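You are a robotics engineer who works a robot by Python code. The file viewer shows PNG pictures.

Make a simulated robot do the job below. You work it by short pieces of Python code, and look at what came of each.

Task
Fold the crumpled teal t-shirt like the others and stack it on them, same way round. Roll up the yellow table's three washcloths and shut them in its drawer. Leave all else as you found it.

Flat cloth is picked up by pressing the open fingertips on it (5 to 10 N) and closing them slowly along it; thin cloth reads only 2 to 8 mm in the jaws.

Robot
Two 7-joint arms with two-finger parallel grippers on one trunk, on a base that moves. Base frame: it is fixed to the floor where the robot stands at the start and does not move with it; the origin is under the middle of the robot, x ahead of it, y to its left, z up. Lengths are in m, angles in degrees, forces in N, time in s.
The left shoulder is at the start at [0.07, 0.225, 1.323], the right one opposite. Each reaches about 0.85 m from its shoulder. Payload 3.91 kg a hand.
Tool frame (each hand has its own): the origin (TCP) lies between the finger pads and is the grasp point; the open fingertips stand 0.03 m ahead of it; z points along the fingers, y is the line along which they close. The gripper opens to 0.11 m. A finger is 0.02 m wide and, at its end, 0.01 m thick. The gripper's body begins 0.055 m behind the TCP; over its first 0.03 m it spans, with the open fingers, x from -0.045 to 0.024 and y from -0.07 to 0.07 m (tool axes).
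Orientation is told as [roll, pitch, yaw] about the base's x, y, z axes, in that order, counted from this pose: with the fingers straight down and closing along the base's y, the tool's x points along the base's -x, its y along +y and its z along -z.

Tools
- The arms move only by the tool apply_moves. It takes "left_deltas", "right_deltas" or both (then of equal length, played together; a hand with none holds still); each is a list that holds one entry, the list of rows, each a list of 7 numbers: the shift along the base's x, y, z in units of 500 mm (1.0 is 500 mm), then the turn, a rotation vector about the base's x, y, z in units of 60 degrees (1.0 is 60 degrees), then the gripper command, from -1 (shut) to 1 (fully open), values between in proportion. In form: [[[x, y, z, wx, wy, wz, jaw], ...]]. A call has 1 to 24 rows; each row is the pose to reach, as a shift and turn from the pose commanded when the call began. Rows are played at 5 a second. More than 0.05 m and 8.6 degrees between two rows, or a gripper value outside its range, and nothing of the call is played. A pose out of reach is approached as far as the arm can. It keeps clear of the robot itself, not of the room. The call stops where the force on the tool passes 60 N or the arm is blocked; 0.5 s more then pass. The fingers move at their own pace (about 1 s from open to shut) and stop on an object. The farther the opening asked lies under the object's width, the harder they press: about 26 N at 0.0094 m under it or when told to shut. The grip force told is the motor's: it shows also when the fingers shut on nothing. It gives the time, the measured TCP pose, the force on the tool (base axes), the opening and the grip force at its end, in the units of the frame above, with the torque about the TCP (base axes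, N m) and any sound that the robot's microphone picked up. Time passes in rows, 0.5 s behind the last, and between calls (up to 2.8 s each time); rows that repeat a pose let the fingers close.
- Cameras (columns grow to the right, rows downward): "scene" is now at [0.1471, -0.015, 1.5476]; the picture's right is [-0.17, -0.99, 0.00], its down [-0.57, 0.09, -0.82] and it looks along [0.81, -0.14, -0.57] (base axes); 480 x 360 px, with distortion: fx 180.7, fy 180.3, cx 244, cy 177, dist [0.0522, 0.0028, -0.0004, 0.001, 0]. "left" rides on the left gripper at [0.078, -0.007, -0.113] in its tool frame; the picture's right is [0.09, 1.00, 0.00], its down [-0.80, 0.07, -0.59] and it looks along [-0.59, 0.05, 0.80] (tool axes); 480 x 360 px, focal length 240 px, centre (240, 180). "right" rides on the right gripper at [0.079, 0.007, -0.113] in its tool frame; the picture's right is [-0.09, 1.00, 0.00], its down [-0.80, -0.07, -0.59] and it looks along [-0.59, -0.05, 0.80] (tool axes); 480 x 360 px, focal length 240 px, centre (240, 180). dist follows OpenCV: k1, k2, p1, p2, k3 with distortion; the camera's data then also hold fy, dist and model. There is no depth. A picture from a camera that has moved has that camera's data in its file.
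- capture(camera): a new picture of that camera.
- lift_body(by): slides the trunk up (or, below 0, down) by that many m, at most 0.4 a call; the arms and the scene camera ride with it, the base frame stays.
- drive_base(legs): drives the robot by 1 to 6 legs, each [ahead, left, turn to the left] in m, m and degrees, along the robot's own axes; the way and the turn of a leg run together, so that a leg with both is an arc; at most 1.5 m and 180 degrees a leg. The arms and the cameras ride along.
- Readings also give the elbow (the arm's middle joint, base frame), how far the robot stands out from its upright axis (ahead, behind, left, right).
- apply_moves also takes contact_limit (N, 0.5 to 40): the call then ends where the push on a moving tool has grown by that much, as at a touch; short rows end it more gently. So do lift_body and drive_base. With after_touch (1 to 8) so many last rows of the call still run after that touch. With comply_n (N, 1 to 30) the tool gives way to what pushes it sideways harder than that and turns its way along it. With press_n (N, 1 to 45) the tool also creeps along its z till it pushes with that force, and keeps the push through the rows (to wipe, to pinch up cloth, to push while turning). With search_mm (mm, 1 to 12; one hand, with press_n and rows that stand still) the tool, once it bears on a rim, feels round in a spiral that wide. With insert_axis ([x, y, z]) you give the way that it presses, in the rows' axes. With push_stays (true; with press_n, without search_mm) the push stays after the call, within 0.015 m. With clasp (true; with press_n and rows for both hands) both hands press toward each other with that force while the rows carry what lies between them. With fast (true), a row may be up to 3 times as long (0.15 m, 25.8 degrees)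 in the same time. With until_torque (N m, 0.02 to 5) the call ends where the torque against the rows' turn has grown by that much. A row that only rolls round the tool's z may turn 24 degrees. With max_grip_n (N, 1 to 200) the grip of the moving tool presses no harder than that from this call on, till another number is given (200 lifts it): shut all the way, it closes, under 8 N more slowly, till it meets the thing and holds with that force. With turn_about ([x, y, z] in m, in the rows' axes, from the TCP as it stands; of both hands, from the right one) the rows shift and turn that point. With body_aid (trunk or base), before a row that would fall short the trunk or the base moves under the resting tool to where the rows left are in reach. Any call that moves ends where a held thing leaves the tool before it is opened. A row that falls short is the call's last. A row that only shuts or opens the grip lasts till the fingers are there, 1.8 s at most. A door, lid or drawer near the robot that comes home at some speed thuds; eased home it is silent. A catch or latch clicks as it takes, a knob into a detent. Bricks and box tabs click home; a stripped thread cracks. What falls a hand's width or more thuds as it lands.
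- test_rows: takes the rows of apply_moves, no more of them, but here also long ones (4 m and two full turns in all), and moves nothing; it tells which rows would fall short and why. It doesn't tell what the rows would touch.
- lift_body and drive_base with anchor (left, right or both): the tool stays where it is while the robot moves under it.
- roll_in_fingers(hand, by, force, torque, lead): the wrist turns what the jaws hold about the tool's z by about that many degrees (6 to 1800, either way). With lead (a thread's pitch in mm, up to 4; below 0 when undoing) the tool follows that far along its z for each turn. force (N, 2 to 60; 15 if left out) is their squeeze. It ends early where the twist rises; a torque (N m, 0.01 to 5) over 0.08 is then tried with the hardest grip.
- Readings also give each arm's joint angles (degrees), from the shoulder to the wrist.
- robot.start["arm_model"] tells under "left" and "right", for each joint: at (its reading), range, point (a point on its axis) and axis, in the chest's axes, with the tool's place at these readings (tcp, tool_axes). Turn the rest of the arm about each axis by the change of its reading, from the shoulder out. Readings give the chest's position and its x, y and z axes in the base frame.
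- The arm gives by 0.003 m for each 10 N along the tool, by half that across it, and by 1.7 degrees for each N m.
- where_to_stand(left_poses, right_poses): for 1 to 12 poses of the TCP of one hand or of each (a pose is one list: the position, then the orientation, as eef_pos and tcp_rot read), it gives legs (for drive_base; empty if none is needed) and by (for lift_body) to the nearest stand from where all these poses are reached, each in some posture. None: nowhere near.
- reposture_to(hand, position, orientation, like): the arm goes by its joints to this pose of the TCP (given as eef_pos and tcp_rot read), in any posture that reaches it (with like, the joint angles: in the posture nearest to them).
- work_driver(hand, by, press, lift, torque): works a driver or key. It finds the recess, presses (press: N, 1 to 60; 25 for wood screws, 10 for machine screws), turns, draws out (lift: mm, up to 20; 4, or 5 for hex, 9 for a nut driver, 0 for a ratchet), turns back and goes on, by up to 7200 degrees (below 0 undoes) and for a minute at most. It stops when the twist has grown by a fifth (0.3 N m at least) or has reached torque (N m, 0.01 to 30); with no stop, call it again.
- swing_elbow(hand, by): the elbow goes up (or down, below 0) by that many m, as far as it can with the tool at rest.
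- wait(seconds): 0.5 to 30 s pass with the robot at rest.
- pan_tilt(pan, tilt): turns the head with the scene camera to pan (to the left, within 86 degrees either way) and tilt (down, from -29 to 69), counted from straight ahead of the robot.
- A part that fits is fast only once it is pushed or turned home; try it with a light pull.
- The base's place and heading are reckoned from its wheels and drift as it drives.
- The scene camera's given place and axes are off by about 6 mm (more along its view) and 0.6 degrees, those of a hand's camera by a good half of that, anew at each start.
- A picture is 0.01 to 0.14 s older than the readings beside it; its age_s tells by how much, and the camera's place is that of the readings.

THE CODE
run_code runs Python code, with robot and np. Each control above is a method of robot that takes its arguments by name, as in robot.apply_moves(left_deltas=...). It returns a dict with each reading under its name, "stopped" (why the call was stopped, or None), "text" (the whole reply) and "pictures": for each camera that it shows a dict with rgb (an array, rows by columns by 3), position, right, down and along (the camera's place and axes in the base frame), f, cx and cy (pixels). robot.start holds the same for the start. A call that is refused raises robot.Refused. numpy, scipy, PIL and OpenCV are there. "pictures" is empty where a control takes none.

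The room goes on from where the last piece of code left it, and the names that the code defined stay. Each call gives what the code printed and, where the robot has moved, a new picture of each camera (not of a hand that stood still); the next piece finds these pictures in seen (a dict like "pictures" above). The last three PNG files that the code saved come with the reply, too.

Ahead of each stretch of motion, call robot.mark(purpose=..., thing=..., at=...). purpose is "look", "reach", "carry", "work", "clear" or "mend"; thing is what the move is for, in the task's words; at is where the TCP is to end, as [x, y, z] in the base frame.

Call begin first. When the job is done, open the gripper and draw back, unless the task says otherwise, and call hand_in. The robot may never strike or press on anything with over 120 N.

Request:
begin()

```text
The code runs in /workdir/runs/start0.
t: 0.0
left_eef_pos: [0.4329, 0.3274, 0.8375]
left_tcp_rot: [0.0, 0.0, 0.0]
left_contact_force: [0.0, 0.0, 0.0]
left_wrist_torque: [0.0, 0.0, 0.0]
left_finger_gap: 0.1102
left_finger_force: 0.0
left_joint angles: [-1.1, -0.9, 17.5, 95.6, -6.3, -94.1, -11.2]
left_elbow: [0.083, 0.227, 1.022]
right_eef_pos: [0.4305, -0.1086, 0.8217]
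right_tcp_rot: [-0.1, 0.0, 0.0]
right_contact_force: [0.0, 0.0, 0.0]
right_wrist_torque: [0.0, 0.0, 0.0]
right_finger_gap: 0.1102
right_finger_force: 0.2
right_joint angles: [56.7, 28.8, -88.6, 83.7, -70.5, -27.0, 139.8]
right_elbow: [0.298, -0.352, 1.174]
trunk travel left (down, up): [-0.818, 0.122]
robot x, y, heading: [0.0007, -0.0016, -0.2]
stands out: [0.52, 0.26, 0.4, 0.42]
chest position: [0.0047, 0.0003, 1.3224]
chest axes: [[1.0, 0.0, -0.0035], [0.0, 1.0, -0.0002], [0.0035, 0.0002, 1.0]]
head pan, tilt: [-9.5, 34.9]
at 0 s; pictures: scene, right, left
```

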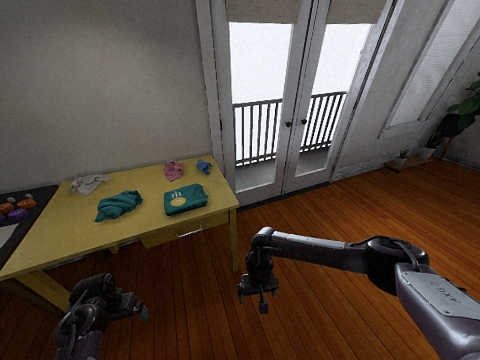

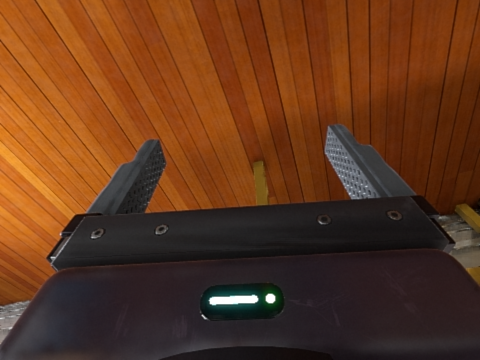

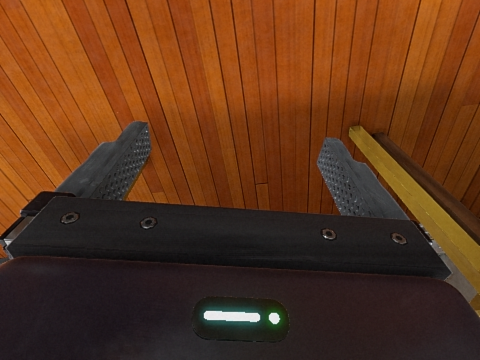

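```python
import numpy as np, cv2, json
from PIL import Image
print(robot.start.keys())
print({k:v for k,v in robot.start['pictures']['scene'].items() if k!='rgb'})
print(robot.start['arm_model'])
def save(p,name,scale=3,crop=None):
    im=p['rgb'] if isinstance(p,dict) else p
    if crop: im=im[crop[1]:crop[3],crop[0]:crop[2]]
    im=cv2.resize(np.ascontiguousarray(im),None,fx=scale,fy=scale,interpolation=cv2.INTER_CUBIC)
    Image.fromarray(im).save(name)
robot.mark(purpose="look",thing="yellow table",at=[0.43,0.33,0.84])
r=robot.pan_tilt(pan=22,tilt=35)
print(r['text'])
p=robot.capture(camera='scene')
print(p.keys())
p=p['pictures']['scene']
save(p,'a.png',3)
```

```text
dict_keys(['stopped', 'text', 't', 'left_eef_pos', 'left_tcp_rot', 'left_contact_force', 'left_wrist_torque', 'left_finger_gap', 'left_finger_force', 'left_joint angles', 'left_elbow', 'right_eef_pos', 'right_tcp_rot', 'right_contact_force', 'right_wrist_torque', 'right_finger_gap', 'right_finger_force', 'right_joint angles', 'right_elbow', 'trunk travel left (down, up)', 'robot x, y, heading', 'stands out', 'chest position', 'chest axes', 'head pan, tilt', 'pictures', 'arm_model'])
{'position': array([ 0.1471, -0.015 ,  1.5476]), 'right': array([-1.652e-01, -9.863e-01,  8.000e-04]), 'down': array([-0.567 ,  0.0943, -0.8183]), 'along': array([ 0.807 , -0.1357, -0.5748]), 'f': 180.7, 'cx': 244.0, 'cy': 177.0, 'fy': 180.3, 'dist': array([ 0.0522,  0.0028, -0.0004,  0.001 ,  0.    ]), 'model': 'radial', 'age_s': 0.099}
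{'left': {'at': [-1.08, -0.85, 17.5, 95.58, -6.28, -94.1, -11.2], 'range': [[-66.0, 170.0], [-23.0, 147.0], [-147.0, 147.0], [2.0, 144.0], [-84.0, 84.0], [-115.0, 115.0], [-172.0, 172.0]], 'point': [[0.0653, 0.1547, 0.0005], [0.0653, 0.2247, 0.0005], [0.0639, 0.2234, -0.0895], [0.0798, 0.2263, -0.2998], [0.3522, 0.3123, -0.2974], [0.4256, 0.3269, -0.2915], [0.426, 0.3269, -0.3465]], 'axis': [[0.0, -1.0, -0.0002], [0.9999, 0.0, -0.0154], [0.0154, 0.0146, 0.9998], [0.3009, -0.9536, 0.0093], [-0.0775, -0.0147, 0.9969], [0.195, -0.9808, 0.0007], [-0.0074, -0.0008, 1.0]], 'slides': [False, False, False, False, False, False, False], 'tcp': [0.427, 0.327, -0.4815], 'tool_axes': [[-1.0, -0.0007, -0.0074], [-0.0007, 1.0, 0.0008], [0.0074, 0.0008, -1.0]]}, 'right': {'at': [56.74, 28.83, -88.63, 83.71, -70.52, -27.0, 139.83], 'range': [[-66.0, 170.0], [-23.0, 147.0], [-147.0, 147.0], [2.0, 144.0], [-84.0, 84.0], [-115.0, 115.0], [-172.0, 172.0]], 'point': [[0.0653, -0.1553, 0.0004], [0.0653, -0.2253, 0.0004], [0.1314, -0.2687, -0.0426], [0.2939, -0.3524, -0.1479], [0.4487, -0.1309, -0.2406], [0.4232, -0.1089, -0.3076], [0.4236, -0.1089, -0.3626]], 'axis': [[0.0, -1.0, -0.0002], [-0.5455, 0.0002, -0.8381], [0.7342, -0.4821, -0.478], [0.5357, -0.0211, 0.8441], [0.6841, -0.5752, -0.4485], [0.6454, 0.7638, 0.0047], [0.0078, -0.0004, -1.0]], 'slides': [False, False, False, False, False, False, False], 'tcp': [0.4247, -0.109, -0.4976], 'tool_axes': [[-1.0, 0.0005, -0.0078], [0.0005, 1.0, -0.0004], [0.0078, -0.0004, -1.0]]}}
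t: 1.4
left_eef_pos: [0.4329, 0.3278, 0.8378]
left_tcp_rot: [0.0, 0.0, 0.0]
left_contact_force: [0.2, 0.0, -0.1]
left_wrist_torque: [-0.04, 0.02, -0.01]
left_finger_gap: 0.1102
left_finger_force: 0.1
left_joint angles: [-1.0, -0.8, 17.6, 95.6, -6.3, -94.2, -11.2]
left_elbow: [0.084, 0.227, 1.022]
right_eef_pos: [0.4305, -0.1082, 0.822]
right_tcp_rot: [-0.1, 0.0, 0.0]
right_contact_force: [-0.4, -0.3, -0.2]
right_wrist_torque: [0.02, -0.12, -0.05]
right_finger_gap: 0.1102
right_finger_force: 0.1
right_joint angles: [56.8, 28.7, -88.6, 83.7, -70.6, -27.0, 139.9]
right_elbow: [0.298, -0.352, 1.174]
trunk travel left (down, up): [-0.818, 0.122]
robot x, y, heading: [0.0007, -0.0016, -0.2]
stands out: [0.52, 0.26, 0.4, 0.42]
chest position: [0.0047, 0.0003, 1.3224]
chest axes: [[1.0, 0.0, -0.0035], [0.0, 1.0, -0.0002], [0.0035, 0.0002, 1.0]]
head pan, tilt: [22.1, 35.1]
dict_keys(['stopped', 'text', 'taken', 'pictures'])
at 1 s; pictures: scene, a.png
```

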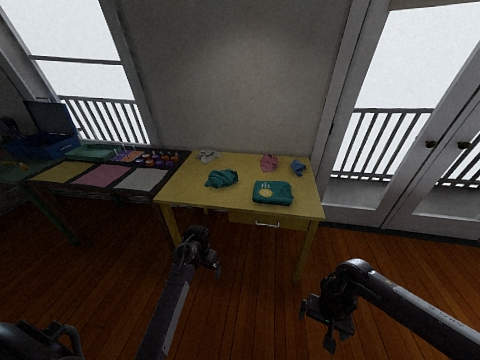

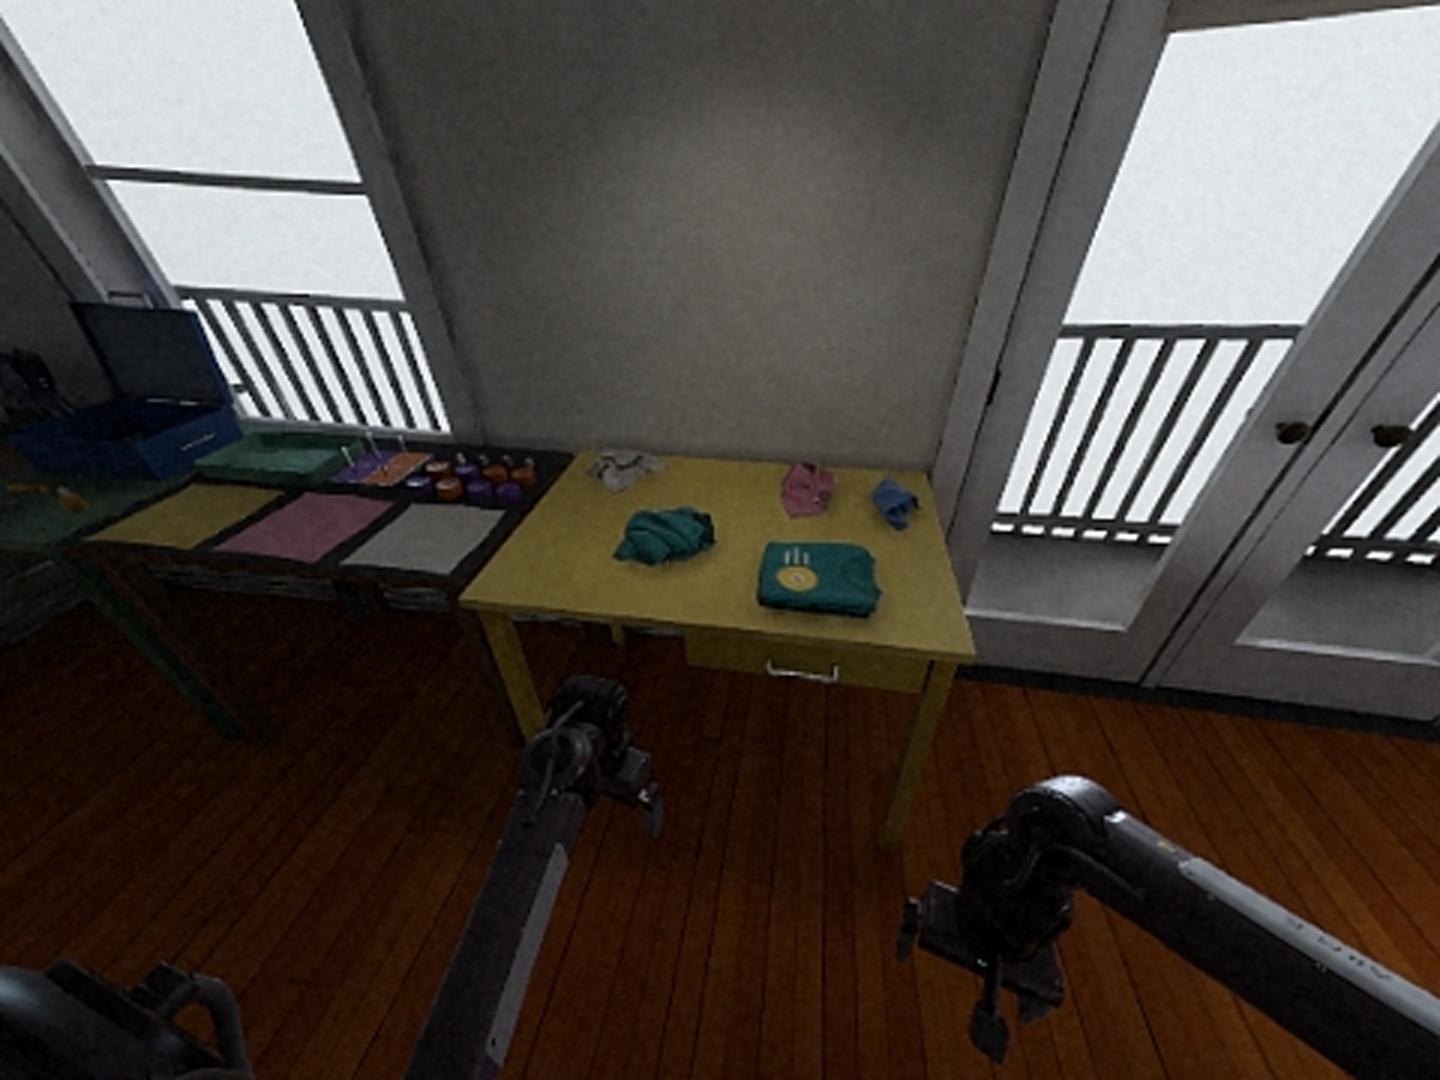

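```python
def ray(p,u,v):
    fx=p['f'];fy=p.get('fy',fx)
    if 'dist' in p and p['dist'] is not None:
        K=np.array([[fx,0,p['cx']],[0,fy,p['cy']],[0,0,1.]])
        xy=cv2.undistortPointsIter(np.array([[[u,v]]],float),K,np.array(p['dist'],float),None,None,(3,50,1e-9))[0,0]
    else: xy=((u-p['cx'])/fx,(v-p['cy'])/fy)
    d=xy[0]*np.array(p['right'])+xy[1]*np.array(p['down'])+np.array(p['along'])
    return np.array(p['position']),d/np.linalg.norm(d)
def hit(p,u,v,z):
    o,d=ray(p,u,v); return o+d*(z-o[2])/d[2]
def proj(p,P):
    P=np.atleast_2d(P)-np.array(p['position'])
    X=P@np.array(p['right']);Y=P@np.array(p['down']);Z=P@np.array(p['along'])
    x=X/Z;y=Y/Z
    if 'dist' in p and p['dist'] is not None:
        k1,k2,p1,p2,k3=p['dist'];r2=x*x+y*y;g=1+k1*r2+k2*r2**2+k3*r2**3
        x,y=x*g+2*p1*x*y+p2*(r2+2*x*x),y*g+p1*(r2+2*y*y)+2*p2*x*y
    return np.stack([p['f']*x+p['cx'],p.get('fy',p['f'])*y+p['cy']],-1)
np.set_printoptions(precision=3,suppress=True,linewidth=160)
p0=p
def S(x,y,s=3): return ((x+0.5)/s-0.5,(y+0.5)/s-0.5)
print('foot',hit(p,*S(888,845),0))
for z in [0.7,0.72,0.75,0.78]:
    print(z,[hit(p,*S(*q),z)[:2] for q in [(459,599),(974,652),(927,474),(583,449),(945,665)]])
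save(p,'a.png',6,(140,130,340,250))
```

```text
foot [ 0.971 -0.075  0.   ]
0.7 [array([0.772, 0.966]), array([ 1.041, -0.129]), array([1.774, 0.037]), array([1.517, 1.15 ]), array([ 0.983, -0.078])]
0.72 [array([0.757, 0.944]), array([ 1.02 , -0.125]), array([1.736, 0.037]), array([1.484, 1.123]), array([ 0.963, -0.075])]
0.75 [array([0.734, 0.911]), array([ 0.988, -0.119]), array([1.678, 0.037]), array([1.436, 1.084]), array([ 0.933, -0.071])]
0.78 [array([0.712, 0.878]), array([ 0.956, -0.113]), array([1.62 , 0.037]), array([1.387, 1.044]), array([ 0.904, -0.067])]
at 1 s; pictures: a.png
```

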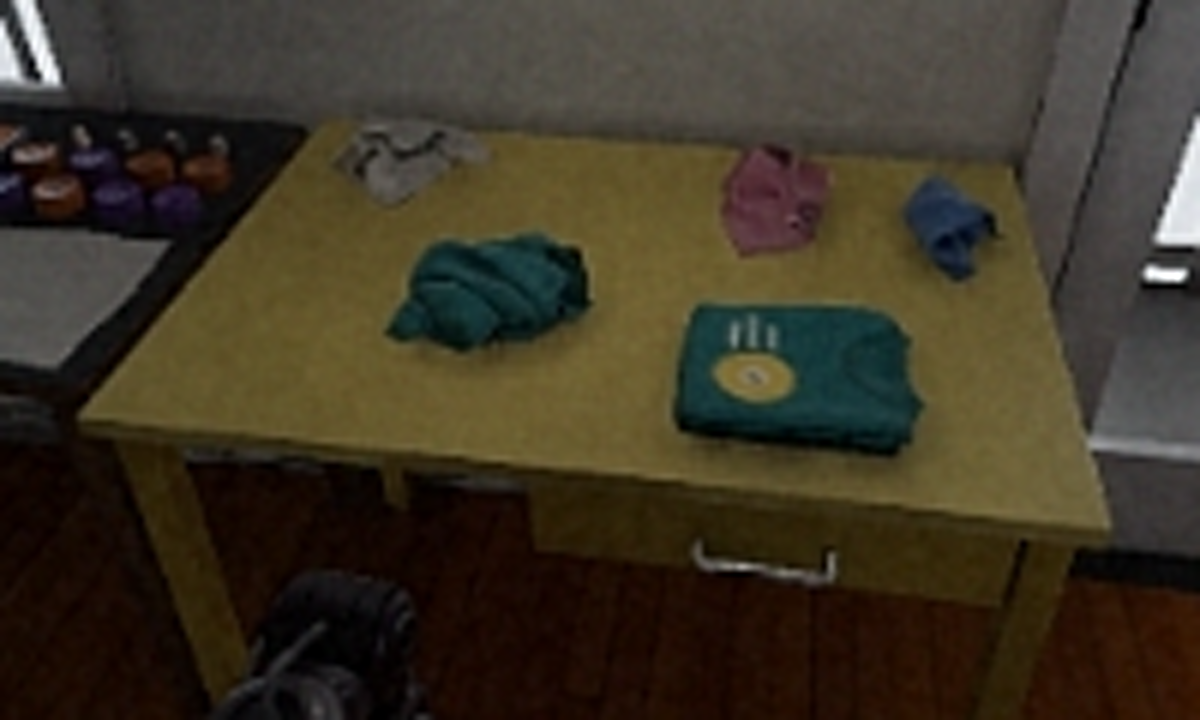

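```python
zt=0.73
c=[hit(p0,*S(*q),zt) for q in [(459,599),(974,652),(927,474),(583,449)]]
ey=c[0]-c[1];print(np.linalg.norm(ey));ey/=np.linalg.norm(ey);ex=np.array([ey[1],-ey[0],0]);O=c[1].copy()
print(O,np.degrees(np.arctan2(ex[1],ex[0])))
def T(P): d=P-O; return np.array([d@ex,d@ey,P[2]])
def C(x,y): return (140+(x+.5)/6-.5,130+(y+.5)/6-.5)
for n,q,z in [('shirt',(490,300),.76),('shirtL',(390,335),.73),('shirtR',(590,295),.73),('st1',(680,410),.77),('st2',(910,430),.77),('st3',(895,310),.77),('st4',(697,305),.77),('grey',(410,165),.74),('pink',(775,205),.74),('blue',(950,225),.74),('hL',(698,568),.66),('hR',(830,580),.66),('dL',(535,550),.62),('dR',(1003,603),.62)]:
    print(n,T(hit(p0,*C(*q),z)))
print([T(x) for x in c])
```

```text
1.0874263295719484
[ 1.009 -0.123  0.73 ] 13.83743512303403
shirt [0.24  0.683 0.76 ]
shirtL [0.191 0.798 0.73 ]
shirtR [0.309 0.57  0.73 ]
st1 [0.061 0.43  0.77 ]
st2 [0.064 0.19  0.77 ]
st3 [0.275 0.194 0.77 ]
st4 [0.252 0.429 0.77 ]
grey [0.59  0.897 0.74 ]
pink [0.55  0.342 0.74 ]
blue [0.53  0.101 0.74 ]
hL [-0.055  0.396  0.66 ]
hR [-0.051  0.262  0.66 ]
dL [-0.022  0.577  0.62 ]
dR [-0.02   0.081  0.62 ]
[array([0.   , 1.087, 0.73 ]), array([0.  , 0.  , 0.73]), array([ 0.725, -0.014,  0.73 ]), array([0.74 , 1.088, 0.73 ])]
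at 1 s; pictures: none, as the robot has not moved
```

```python
from scipy.spatial.transform import Rotation as Rot, Slerp
R0=np.diag([-1.,1,-1])
def rpy2R(rpy): return Rot.from_euler('xyz',rpy,degrees=True).as_matrix()@R0
def R2rpy(R): return Rot.from_matrix(R@R0).as_euler('xyz',degrees=True)
ST={}
JAW={'left':1.0,'right':1.0}
def upd(r):
    for k,v in r.items():
        if k not in('pictures','text'): ST[k]=v
    return r
upd(r)
def pose(h): return np.array(ST[h+'_eef_pos'],float),rpy2R(ST[h+'_tcp_rot'])
def brief(r):
    s='t=%.1f stop=%s'%(r.get('t',0),r.get('stopped'))
    for h in('left','right'):
        if h+'_eef_pos' in r:
            s+='\n %s pos=%s rot=%s F=%s gap=%.4f gf=%.1f q=%s elb=%s'%(h[0],np.round(T(np.array(r[h+'_eef_pos'])),4),np.round(R2rpy(RT().T@rpy2R(r[h+'_tcp_rot'])),1),np.round(RT().T@np.array(r[h+'_contact_force']),1),r[h+'_finger_gap'],r[h+'_finger_force'],np.round(r[h+'_joint angles']).astype(int),np.round(T(np.array(r[h+'_elbow'])),2))
    known=('t:','left_','right_','trunk travel','robot x','stands out','chest','head pan')
    for l in r['text'].split('\n'):
        if not l.startswith(known): s+='\n  | '+l
    print(s)
def RT(): return np.stack([ex,ey,[0,0,1.]],1)
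def W(P): P=np.array(P,float); return np.array([O[0],O[1],0])+RT()@P
def RW(rpy): return RT()@rpy2R(rpy)
def mkrows(h,poses):
    P0,Ra=pose(h); rows=[]
    for P,R,j in poses:
        rows.append(list((P-P0)/0.5)+list(np.degrees(Rot.from_matrix(R@Ra.T).as_rotvec())/60)+[float(np.clip(j,-1,1))])
    return [[[float(x) for x in r_] for r_ in rows]]
def lin(h,P,R,j,n):
    P0,Ra=pose(h); sl=Slerp([0,1],Rot.from_matrix([Ra,R])); out=[]
    for i in range(1,n+1):
        t=i/n; s=0.5*t+0.5*(3*t*t-2*t**3)
        out.append((P0+(P-P0)*s,sl(s).as_matrix(),j))
    return out
L=mkrows('left',lin('left',np.array([0.42,0.30,1.03]),R0,1,7));Rr=mkrows('right',lin('right',np.array([0.42,-0.30,1.03]),R0,1,8)[:8])
L=mkrows('left',lin('left',np.array([0.42,0.30,1.03]),R0,1,8))
print(robot.test_rows(left_deltas=L,right_deltas=Rr)['text'])
robot.mark(purpose="reach",thing="crumpled teal t-shirt",at=[0.42,0.30,1.03])
r=upd(robot.apply_moves(left_deltas=L,right_deltas=Rr));brief(r)
robot.mark(purpose="reach",thing="crumpled teal t-shirt",at=list(W([0.05,0.9,1.03])))
r=upd(robot.drive_base(legs=[[0.545,0.308,14.0]]));brief(r);print(r['robot x, y, heading'],r['stands out'])
```

```text
left hand would fall short: row 3, 4, 5, 6, 7, 8 (row 3: the arm would meet the robot's body; short by 0.027 m and 0.0 degrees; another posture of the arm reaches the last pose; with body_aid the robot looks for a place from which the rows are in reach)
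t=4.2 stop=None
 l pos=[-0.458  0.571  0.878] rot=[  0.    0.  -13.8] F=[-0.   0.3  0. ] gap=0.1102 gf=0.1 q=[   0    9    1  100   44 -103  -44] elb=[-0.8   0.6   1.03]
 r pos=[-0.579  0.089  0.895] rot=[  0.    0.  -13.8] F=[-1.   0.8  0.4] gap=0.1102 gf=0.0 q=[ 68  43 -92  99 -75 -19 144] elb=[-0.77 -0.11  1.23]
  | left hand out of reach, approached as far as the arm can: row 3 (row 3: the arm would meet the robot's body; short by 0.027 m and 0.0 degrees)
  | left joints allow a turn about the tool's z of: [190.0, 0.0]
  | right joints allow a turn about the tool's z of: [30.0, -330.0]
t=8.7 stop=None
 l pos=[0.048 0.922 0.879] rot=[ 0.   0.  -0.1] F=[ 0.6 -0.6  0.4] gap=0.1102 gf=0.1 q=[   0    9    1  100   44 -103  -44] elb=[-0.29  0.87  1.03]
 r pos=[0.043 0.426 0.894] rot=[ 0.   0.  -0.2] F=[0.1 0.2 1.1] gap=0.1102 gf=0.1 q=[ 67  43 -92 100 -75 -19 144] elb=[-0.1   0.19  1.23]
[0.4949, 0.3704, 13.8] [0.51, 0.26, 0.39, 0.48]
at 9 s; pictures: scene, right, left
```

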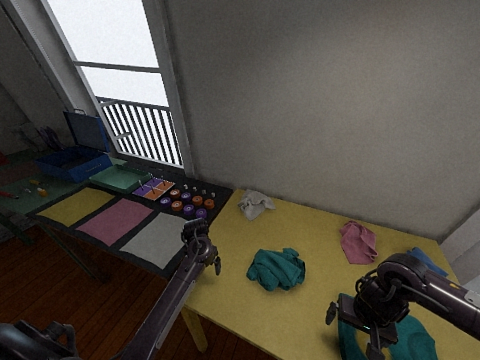

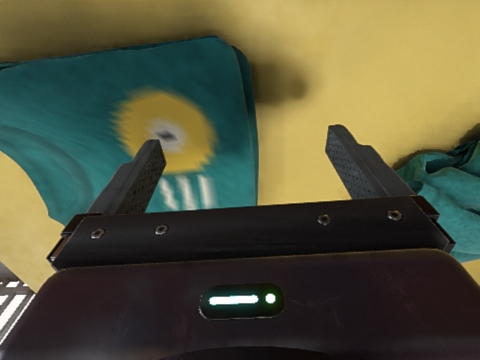

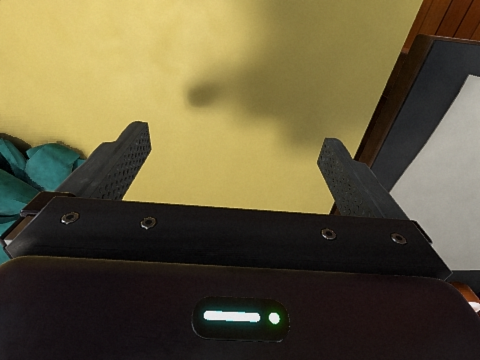

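```python
robot.mark(purpose="look",thing="crumpled teal t-shirt",at=list(pose('left')[0]))
r=upd(robot.pan_tilt(pan=0,tilt=55))
def cap(cam,n=4):
    ps=[robot.capture(camera=cam)['pictures'][cam] for _ in range(n)]
    q=dict(ps[-1]);q['rgb']=np.mean([x['rgb'].astype(float) for x in ps],0).round().astype(np.uint8);return q
p1=cap('scene',6);pl1=cap('left');pr1=cap('right')
save(p1,'a.png',3)
save(pr1,'b.png',2)
AM=robot.start['arm_model']
def fk(h,q):
    m=AM[h];R=np.eye(3);t=np.zeros(3);pts=[];axs=[]
    for i in range(7):
        a=np.array(m['axis'][i]);a=a/np.linalg.norm(a);p_=np.array(m['point'][i])
        pts.append(R@p_+t);axs.append(R@a)
        Ri=Rot.from_rotvec(a*np.radians(q[i]-m['at'][i])).as_matrix()
        t=R@(p_-Ri@p_)+t;R=R@Ri
    return R@np.array(m['tcp'])+t,R@np.array(m['tool_axes']).T,np.array(pts),np.array(axs)
for h in('left','right'):
    P,R,pts,_=fk(h,ST[h+'_joint angles']);A=np.array(ST['chest axes']).T
    print(A@P+ST['chest position'],ST[h+'_eef_pos'],R2rpy(A@R),ST[h+'_tcp_rot']);print(np.linalg.norm(np.diff(pts,axis=0),axis=1))
print(r['text'])
```

```text
[0.832 0.782 0.881] [0.8352, 0.7836, 0.8787] [ 0.05  -0.16  13.643] [0.0, 0.0, 13.7]
[0.07  0.09  0.211 0.286 0.075 0.055]
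[0.946 0.299 0.895] [0.9494, 0.3003, 0.8942] [-0.02  -0.1   13.704] [0.0, 0.0, 13.6]
[0.07  0.09  0.211 0.286 0.075 0.055]
t: 10.0
left_eef_pos: [0.8352, 0.7836, 0.8787]
left_tcp_rot: [0.0, 0.0, 13.7]
left_contact_force: [0.8, 0.6, 0.0]
left_wrist_torque: [-0.16, 0.24, -0.13]
left_finger_gap: 0.1102
left_finger_force: 0.2
left_joint angles: [-0.4, 8.8, 0.8, 99.8, 43.5, -102.8, -43.5]
left_elbow: [0.516, 0.654, 1.027]
right_eef_pos: [0.9494, 0.3003, 0.8942]
right_tcp_rot: [0.0, 0.0, 13.6]
right_contact_force: [-1.3, -0.3, 0.4]
right_wrist_torque: [-0.03, -0.24, 0.0]
right_finger_gap: 0.1102
right_finger_force: 0.0
right_joint angles: [67.4, 43.1, -92.1, 99.5, -74.9, -19.1, 144.1]
right_elbow: [0.869, 0.034, 1.233]
trunk travel left (down, up): [-0.818, 0.122]
robot x, y, heading: [0.495, 0.3705, 13.8]
stands out: [0.51, 0.26, 0.39, 0.48]
chest position: [0.4988, 0.3711, 1.3229]
chest axes: [[0.9717, 0.236, -0.0035], [-0.236, 0.9717, 0.0], [0.0034, 0.0008, 1.0]]
head pan, tilt: [-0.1, 55.0]
at 10 s; pictures: scene, a.png, b.png
```

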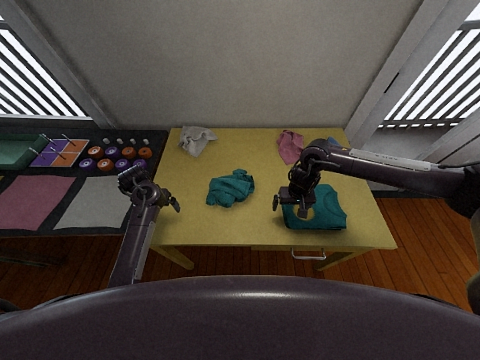

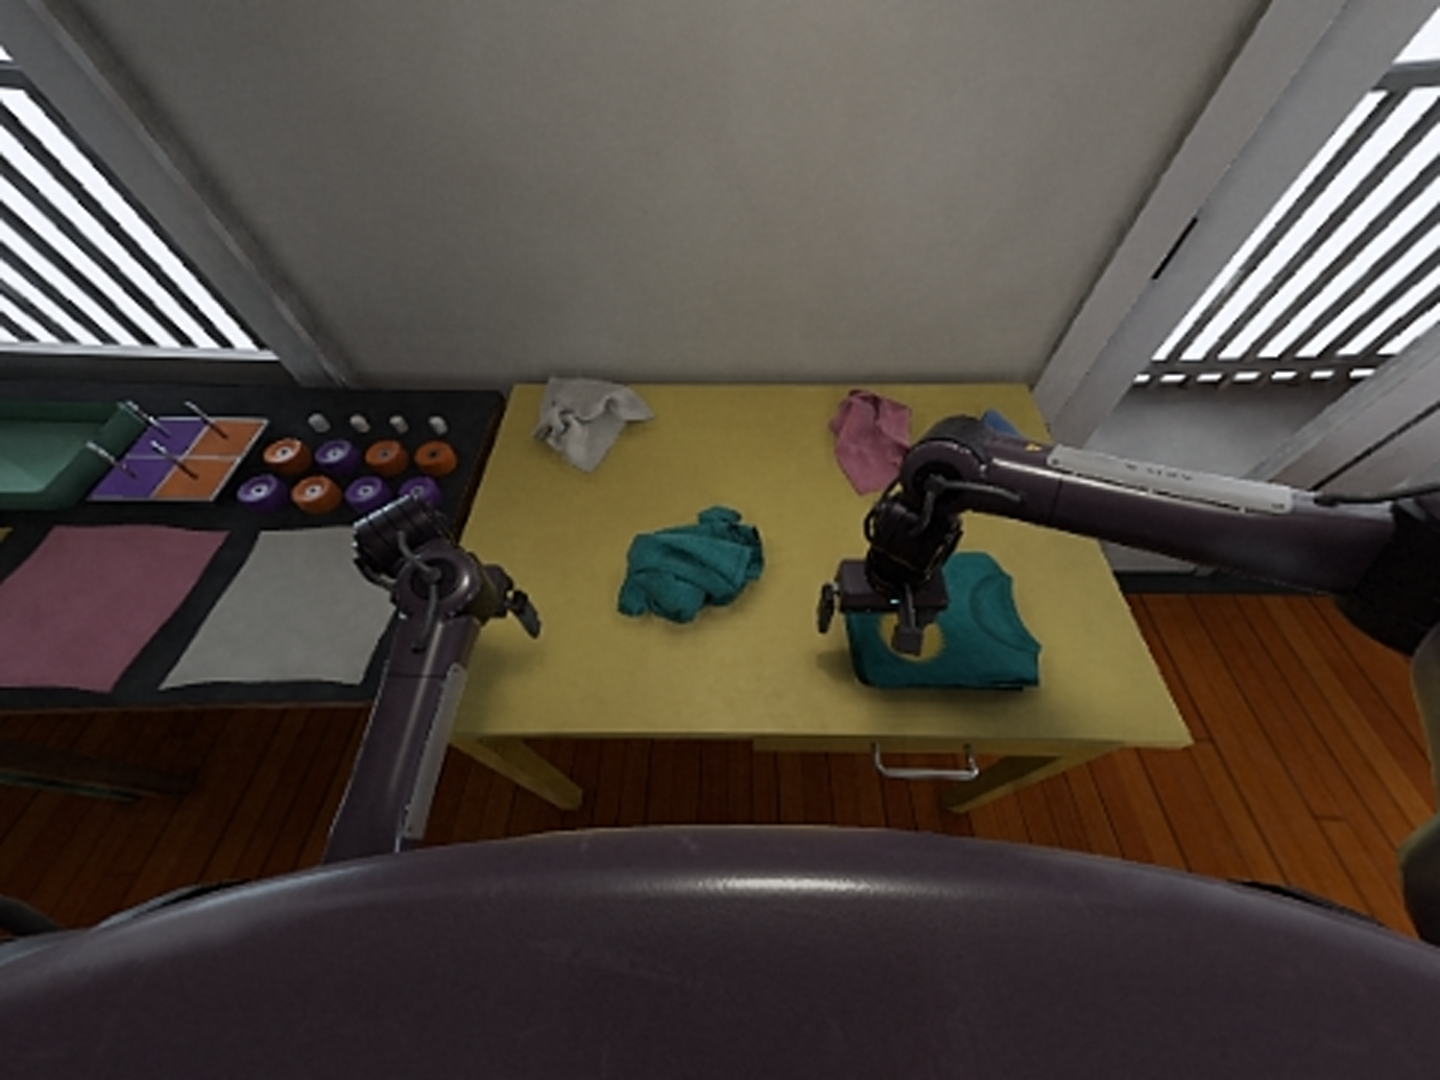

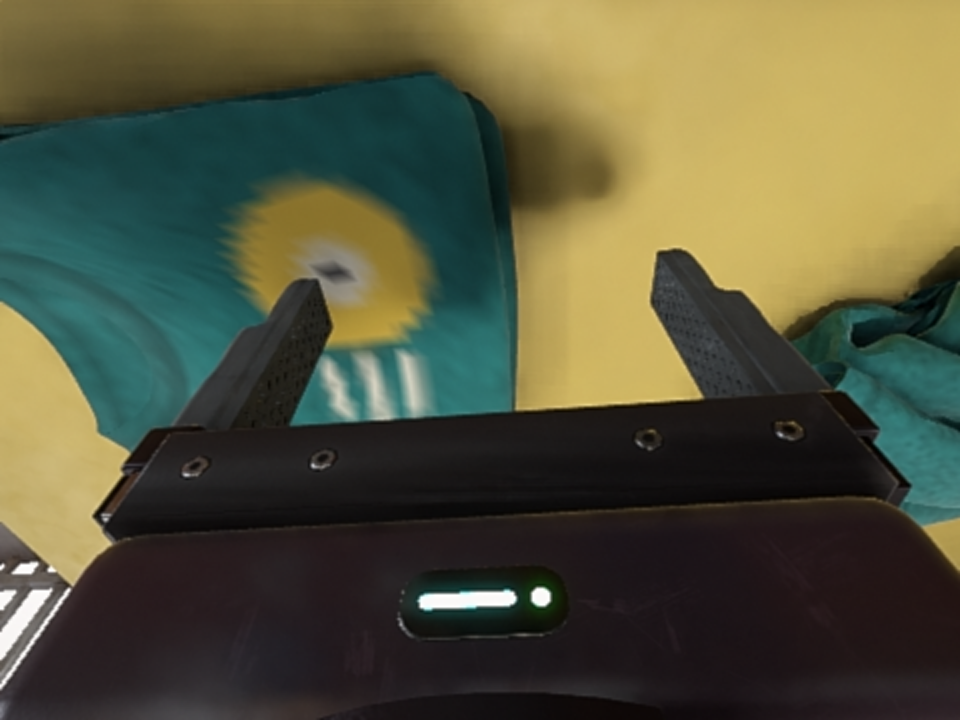

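```python
def tri(*obs):
    A=np.zeros((3,3));b=np.zeros(3);rs=[]
    for p_,uv in obs:
        o,d=ray(p_,*uv);M=np.eye(3)-np.outer(d,d);A+=M;b+=M@o;rs.append((o,M))
    X=np.linalg.solve(A,b);return X,[round(float(np.linalg.norm(M@(X-o))),4) for o,M in rs]
for a,b in [((974,652),(1193,741)),((927,474),(1026,384)),((583,449),(513,384))]:
    X,e=tri((p0,S(*a)),(p1,S(*b)));print(T(X),e)
X,e=tri((p1,S(866,687)),(pr1,S(455,80,2)));print('stack corner',T(X),e)
X,e=tri((p0,C(753,377)),(pr1,S(332,272,2)));print('print',T(X),e)
X,e=tri((p0,C(698,568)),(p1,S(880,773)));print('hl',T(X),e)
X,e=tri((p0,C(830,580)),(p1,S(976,776)));print('hr',T(X),e)
def top(p_,z,xr=(-0.1,0.8),yr=(-0.05,1.15),res=0.001,grid=0.1,gamma=0.8):
    xs=np.arange(xr[1],xr[0],-res);ys=np.arange(yr[1],yr[0],-res)
    YY,XX=np.meshgrid(ys,xs)
    P=np.array([O[0],O[1],0])+XX[...,None]*ex+YY[...,None]*ey;P[...,2]=z
    uv=proj(p_,P.reshape(-1,3)).reshape(*XX.shape,2).astype(np.float32)
    bad=((P-p_['position'])@p_['along'])<0.02;uv[bad]=-10
    im=cv2.remap(p_['rgb'],uv[...,0],uv[...,1],cv2.INTER_CUBIC)
    im=(255*(im/255.)**gamma).astype(np.uint8)
    if grid:
        ov=im.copy()
        for x in np.arange(np.ceil(xr[0]/grid)*grid,xr[1]+1e-6,grid):
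            v=int(round((xr[1]-x)/res));cv2.line(ov,(0,v),(im.shape[1],v),(255,255,255),1)
        for y in np.arange(np.ceil(yr[0]/grid)*grid,yr[1]+1e-6,grid):
            u=int(round((yr[1]-y)/res));cv2.line(ov,(u,0),(u,im.shape[0]),(255,255,255),1)
        im=cv2.addWeighted(im,0.75,ov,0.25,0)
        for x in np.arange(np.ceil(xr[0]/grid)*grid,xr[1]+1e-6,grid):
            v=int(round((xr[1]-x)/res));cv2.putText(im,'%.2f'%x,(2,v-2),0,0.45,(255,60,60),1,cv2.LINE_AA)
        for y in np.arange(np.ceil(yr[0]/grid)*grid,yr[1]+1e-6,grid):
            u=int(round((yr[1]-y)/res));cv2.putText(im,'%.2f'%y,(u+2,14),0,0.45,(255,60,60),1,cv2.LINE_AA)
    return im
Image.fromarray(top(p1,0.735)).save('a.png')
Image.fromarray(top(p0,0.77,(0,0.4),(0.1,0.55),0.0005,0.05)).save('b.png')
```

```text
[-0.067  0.031  0.796] [0.0018, 0.0018]
[0.615 0.015 0.787] [0.0025, 0.0025]
[0.6   1.025 0.804] [0.0026, 0.0026]
stack corner [-0.013  0.424  0.815] [0.0029, 0.0029]
print [0.049 0.36  0.83 ] [0.0053, 0.0053]
hl [-0.092  0.396  0.702] [0.0017, 0.0017]
hr [-0.096  0.269  0.712] [0.0018, 0.0018]
at 10 s; pictures: a.png, b.png
```

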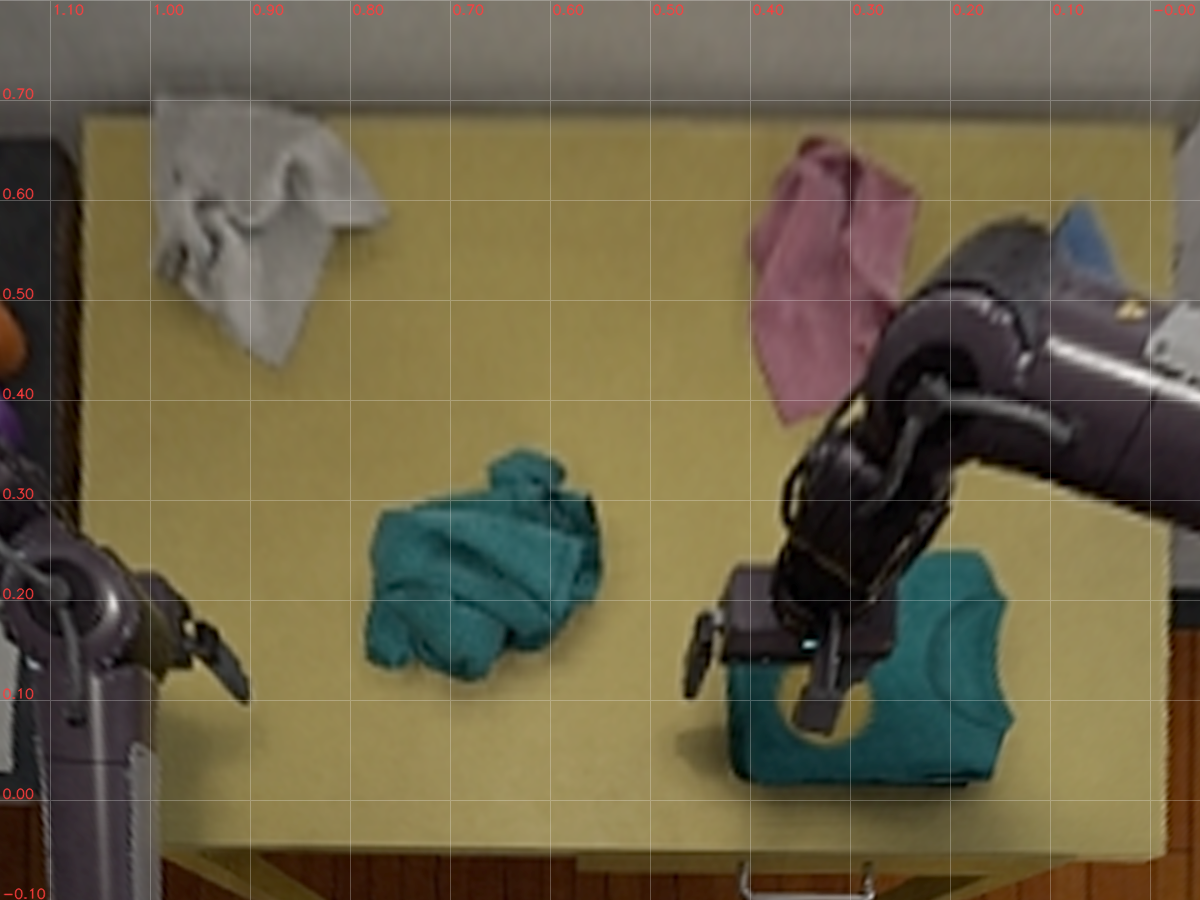

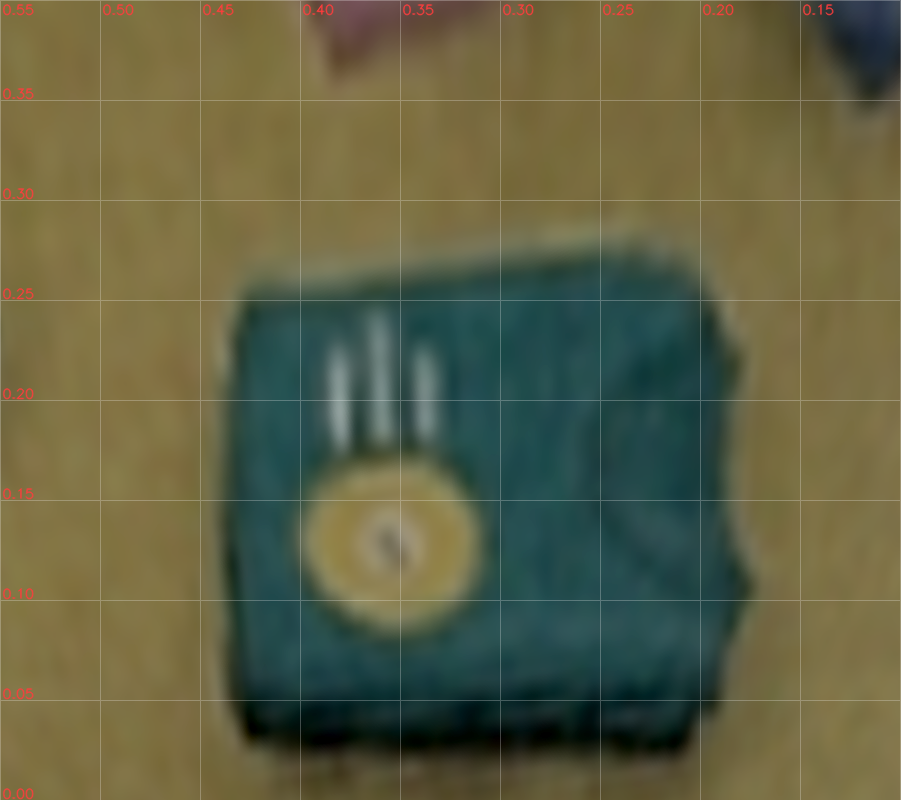

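```python
print(T(hit(p0,*S(888,845),0)),T(hit(p1,*S(950,812),0)),T(hit(p1,*S(575,810),0)))
save(p1,'a.png',8,(130,220,410,290))
ims=[]
for z in (0.76,0.79):
    a=top(p1,z,(-0.1,0.35),(0.3,1.15),0.001,0.05);b=top(pl1,z,(-0.1,0.35),(0.3,1.15),0.001,0.05);c_=top(pr1,z,(-0.1,0.35),(0.3,1.15),0.001,0.05)
    ims.append(np.vstack([a,b,c_]))
Image.fromarray(np.hstack(ims)).save('b.png')
```

```text
[-0.026  0.055  0.   ] [-0.043  0.066  0.   ] [-0.037  0.993  0.   ]
at 10 s; pictures: b.png
```

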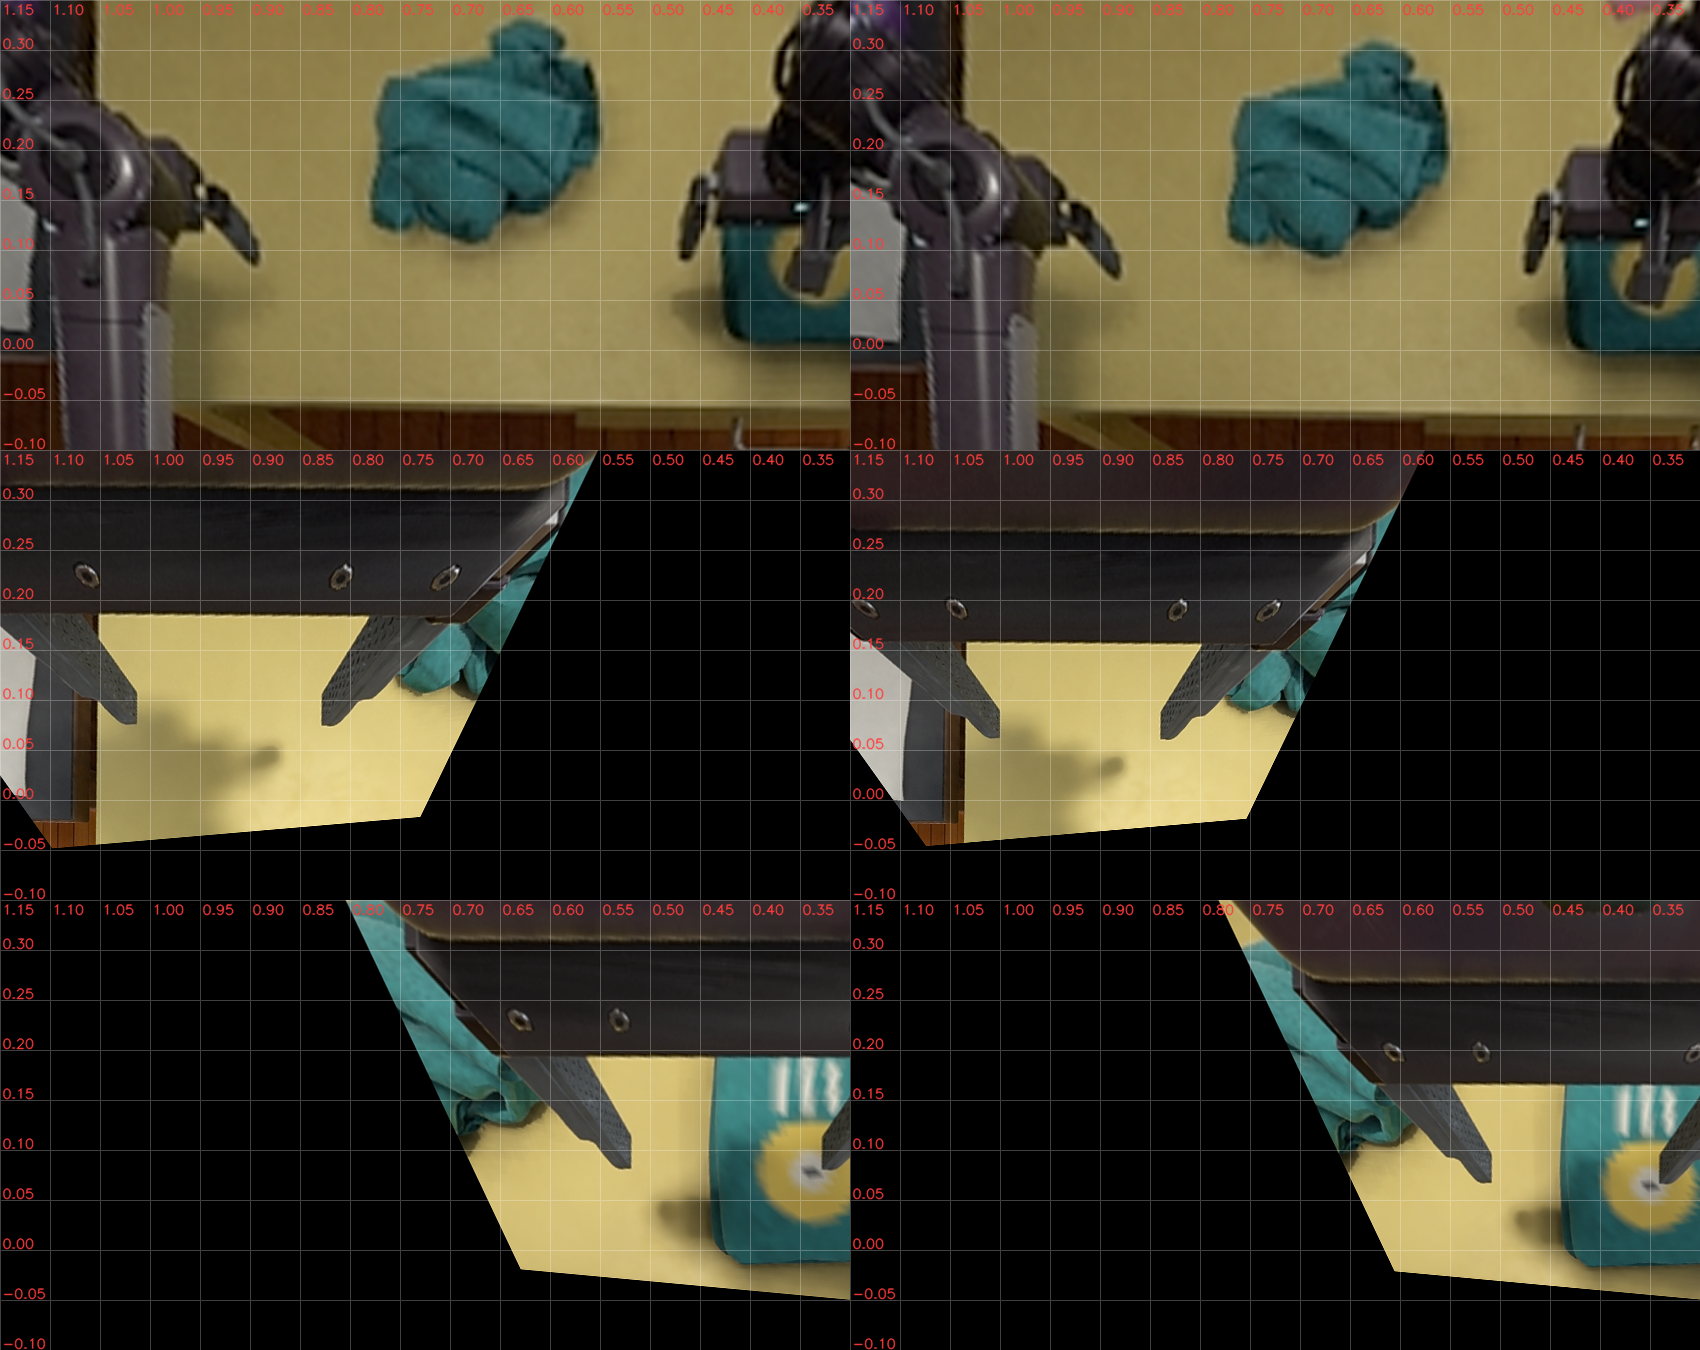

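```python
from scipy.optimize import least_squares
def rodr(a,th):
    K=np.array([[0,-a[2],a[1]],[a[2],0,-a[0]],[-a[1],a[0],0]]);return np.eye(3)+np.sin(th)*K+(1-np.cos(th))*K@K
_M={h:dict(ax=np.array([np.array(a)/np.linalg.norm(a) for a in AM[h]['axis']]),pt=np.array(AM[h]['point']),at=np.array(AM[h]['at']),rg=np.array(AM[h]['range']),tcp=np.array(AM[h]['tcp']),Rt=np.array(AM[h]['tool_axes']).T) for h in AM}
def fk(h,q):
    m=_M[h];R=np.eye(3);t=np.zeros(3);pts=np.zeros((7,3));axs=np.zeros((7,3))
    for i in range(7):
        a=m['ax'][i];p_=m['pt'][i];pts[i]=R@p_+t;axs[i]=R@a
        Ri=rodr(a,np.radians(q[i]-m['at'][i]));t=R@(p_-Ri@p_)+t;R=R@Ri
    return R@m['tcp']+t,R@m['Rt'],pts,axs
def ik(h,P,R,q0,it=60,center=0.15):
    m=_M[h];q=np.array(q0,float);lo,hi=m['rg'].T;mid=(lo+hi)/2;hw=(hi-lo)/2
    for k in range(it):
        p_,R_,pts,axs=fk(h,q);e=np.r_[P-p_,0.3*Rot.from_matrix(R@R_.T).as_rotvec()]
        J=np.vstack([np.cross(axs,p_-pts).T,0.3*axs.T])
        Ji=J.T@np.linalg.inv(J@J.T+1e-4*np.eye(6));u=(q-mid)/hw
        dq=Ji@e+(np.eye(7)-Ji@J)@(-center*u**5*(k<it-8))
        dq*=min(1,0.3/np.abs(dq).max()) if np.abs(dq).max()>0 else 1
        q=np.clip(q+np.degrees(dq),lo+1,hi-1)
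    return q,np.linalg.norm(e),np.min(np.minimum(q-lo,hi-q))
print('right->',ik('right',np.array([0.45,-0.2,-0.5]),R0,ST['right_joint angles']))
for seed in ([56,29,88,84,70,-27,-100],[56,29,-88,84,-70,-27,100],[30,30,45,90,45,-60,-60],[30,30,-45,90,45,-60,-60]):
    q,e,mg=ik('left',np.array([0.45,0.2,-0.5]),R0,seed);print(q.round(),round(e,4),round(mg),fk('left',q)[2][3])
```

```text
right-> (array([ 55.895,  39.297, -85.38 ,  81.689, -68.074, -22.704, 126.851]), np.float64(2.6399940880927354e-16), np.float64(15.926085040255856))
[  9.  -1. -15.  81.  69. -91. -54.] 0.0 15 [ 0.13   0.212 -0.293]
[ 54.  39. -83.  81. -69. -24. 126.] 0.0 15 [ 0.266  0.399 -0.14 ]
[  4.   0. -12.  87.  43. -91. -31.] 0.0 23 [ 0.107  0.221 -0.297]
[  4.   0. -12.  87.  44. -91. -32.] 0.0 23 [ 0.107  0.221 -0.297]
at 10 s; pictures: none, as the robot has not moved
```

```python
def chest():
    return np.array(ST['chest position']),np.array(ST['chest axes']).T
def ikT(h,P,rpy,q0=None,**k):
    c,A=chest();return ik(h,A.T@(W(P)-c),A.T@RW(rpy),ST[h+'_joint angles'] if q0 is None else q0,**k)
P=[0.12,0.70,0.97]
q,e,mg=ikT('left',P,[0,0,0],[54,39,-83,81,-69,-24,126]);print(q,e,mg)
robot.mark(purpose="reach",thing="crumpled teal t-shirt",at=list(W(P)))
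r=upd(robot.reposture_to(hand='left',position=[float(x) for x in W(P)],orientation=[float(x) for x in R2rpy(RW([0,0,0]))],like=[float(x) for x in q]));brief(r)
pl=cap('left');save(np.rot90(pl['rgb'],2)[130:],'a.png',3)
```

```text
[  88.361   24.275 -104.493   85.019  -74.747   -0.188  151.103] 1.538432134691716e-16 9.253225377006771
t=14.6 stop=None
 l pos=[0.12  0.699 0.97 ] rot=[ 0.1  0.1 -0. ] F=[-0.6  1.9  0.7] gap=0.1102 gf=0.1 q=[  94   23 -112   88  -70    4  155] elb=[-0.03  0.93  1.34]
 r pos=[0.043 0.425 0.894] rot=[ 0.   0.  -0.2] F=[-0.7 -1.8  1.7] gap=0.1102 gf=0.1 q=[ 68  43 -92 100 -75 -19 144] elb=[-0.1   0.19  1.23]
at 15 s; pictures: scene, left, a.png
```

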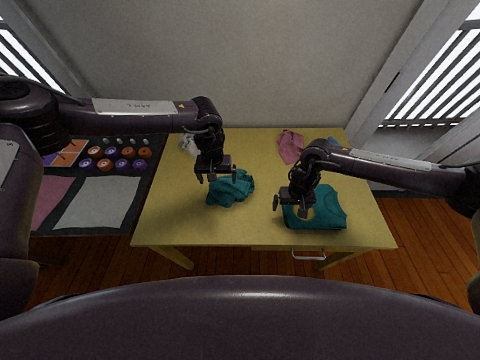

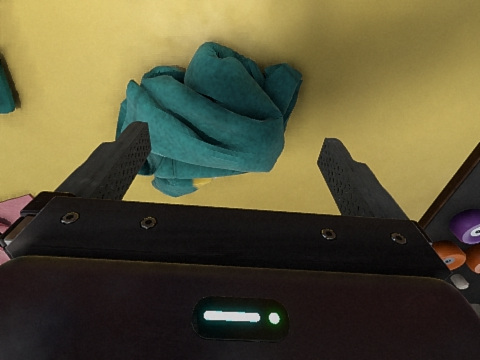

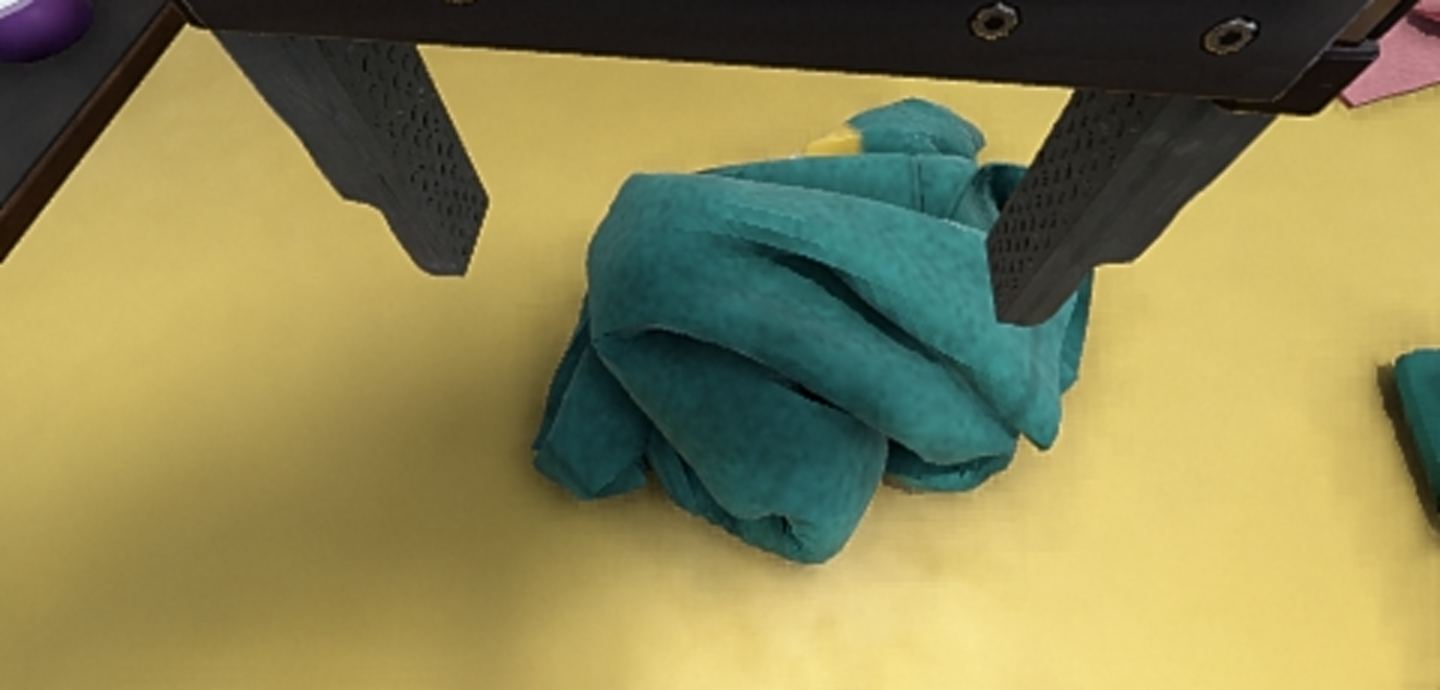

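```python
def enh(im,g=0.7):
    im=im.astype(float);lo,hi=np.percentile(im,0.5),np.percentile(im,99.5)
    return (255*np.clip((im-lo)/(hi-lo),0,1)**g).astype(np.uint8)
pl=cap('left',10)
save(enh(pl['rgb'][30:205,105:315][::-1,::-1]),'a.png',6)
save(enh(p1['rgb'][160:215,195:265]),'b.png',14)
def S2(x,y,s,x0,y0): return (x0+(x+.5)/s-.5,y0+(y+.5)/s-.5)
print(T(tri((p1,S(753,579)),(pl,(479-S(1045,448)[0],229-S(1045,448)[1])))[0]))
print(T(tri((p1,S(637,534)),(pl,(479-S(635,176)[0],229-S(635,176)[1])))[0]))
X,e=tri((p1,S(866,493)),(pl,(479-S(1350,105)[0],229-S(1350,105)[1])));print(T(X),e)
```

```text
[0.124 0.58  0.837]
[-0.15   0.633  1.37 ]
[0.332 0.368 0.781] [0.0078, 0.0078]
at 15 s; pictures: a.png, b.png
```

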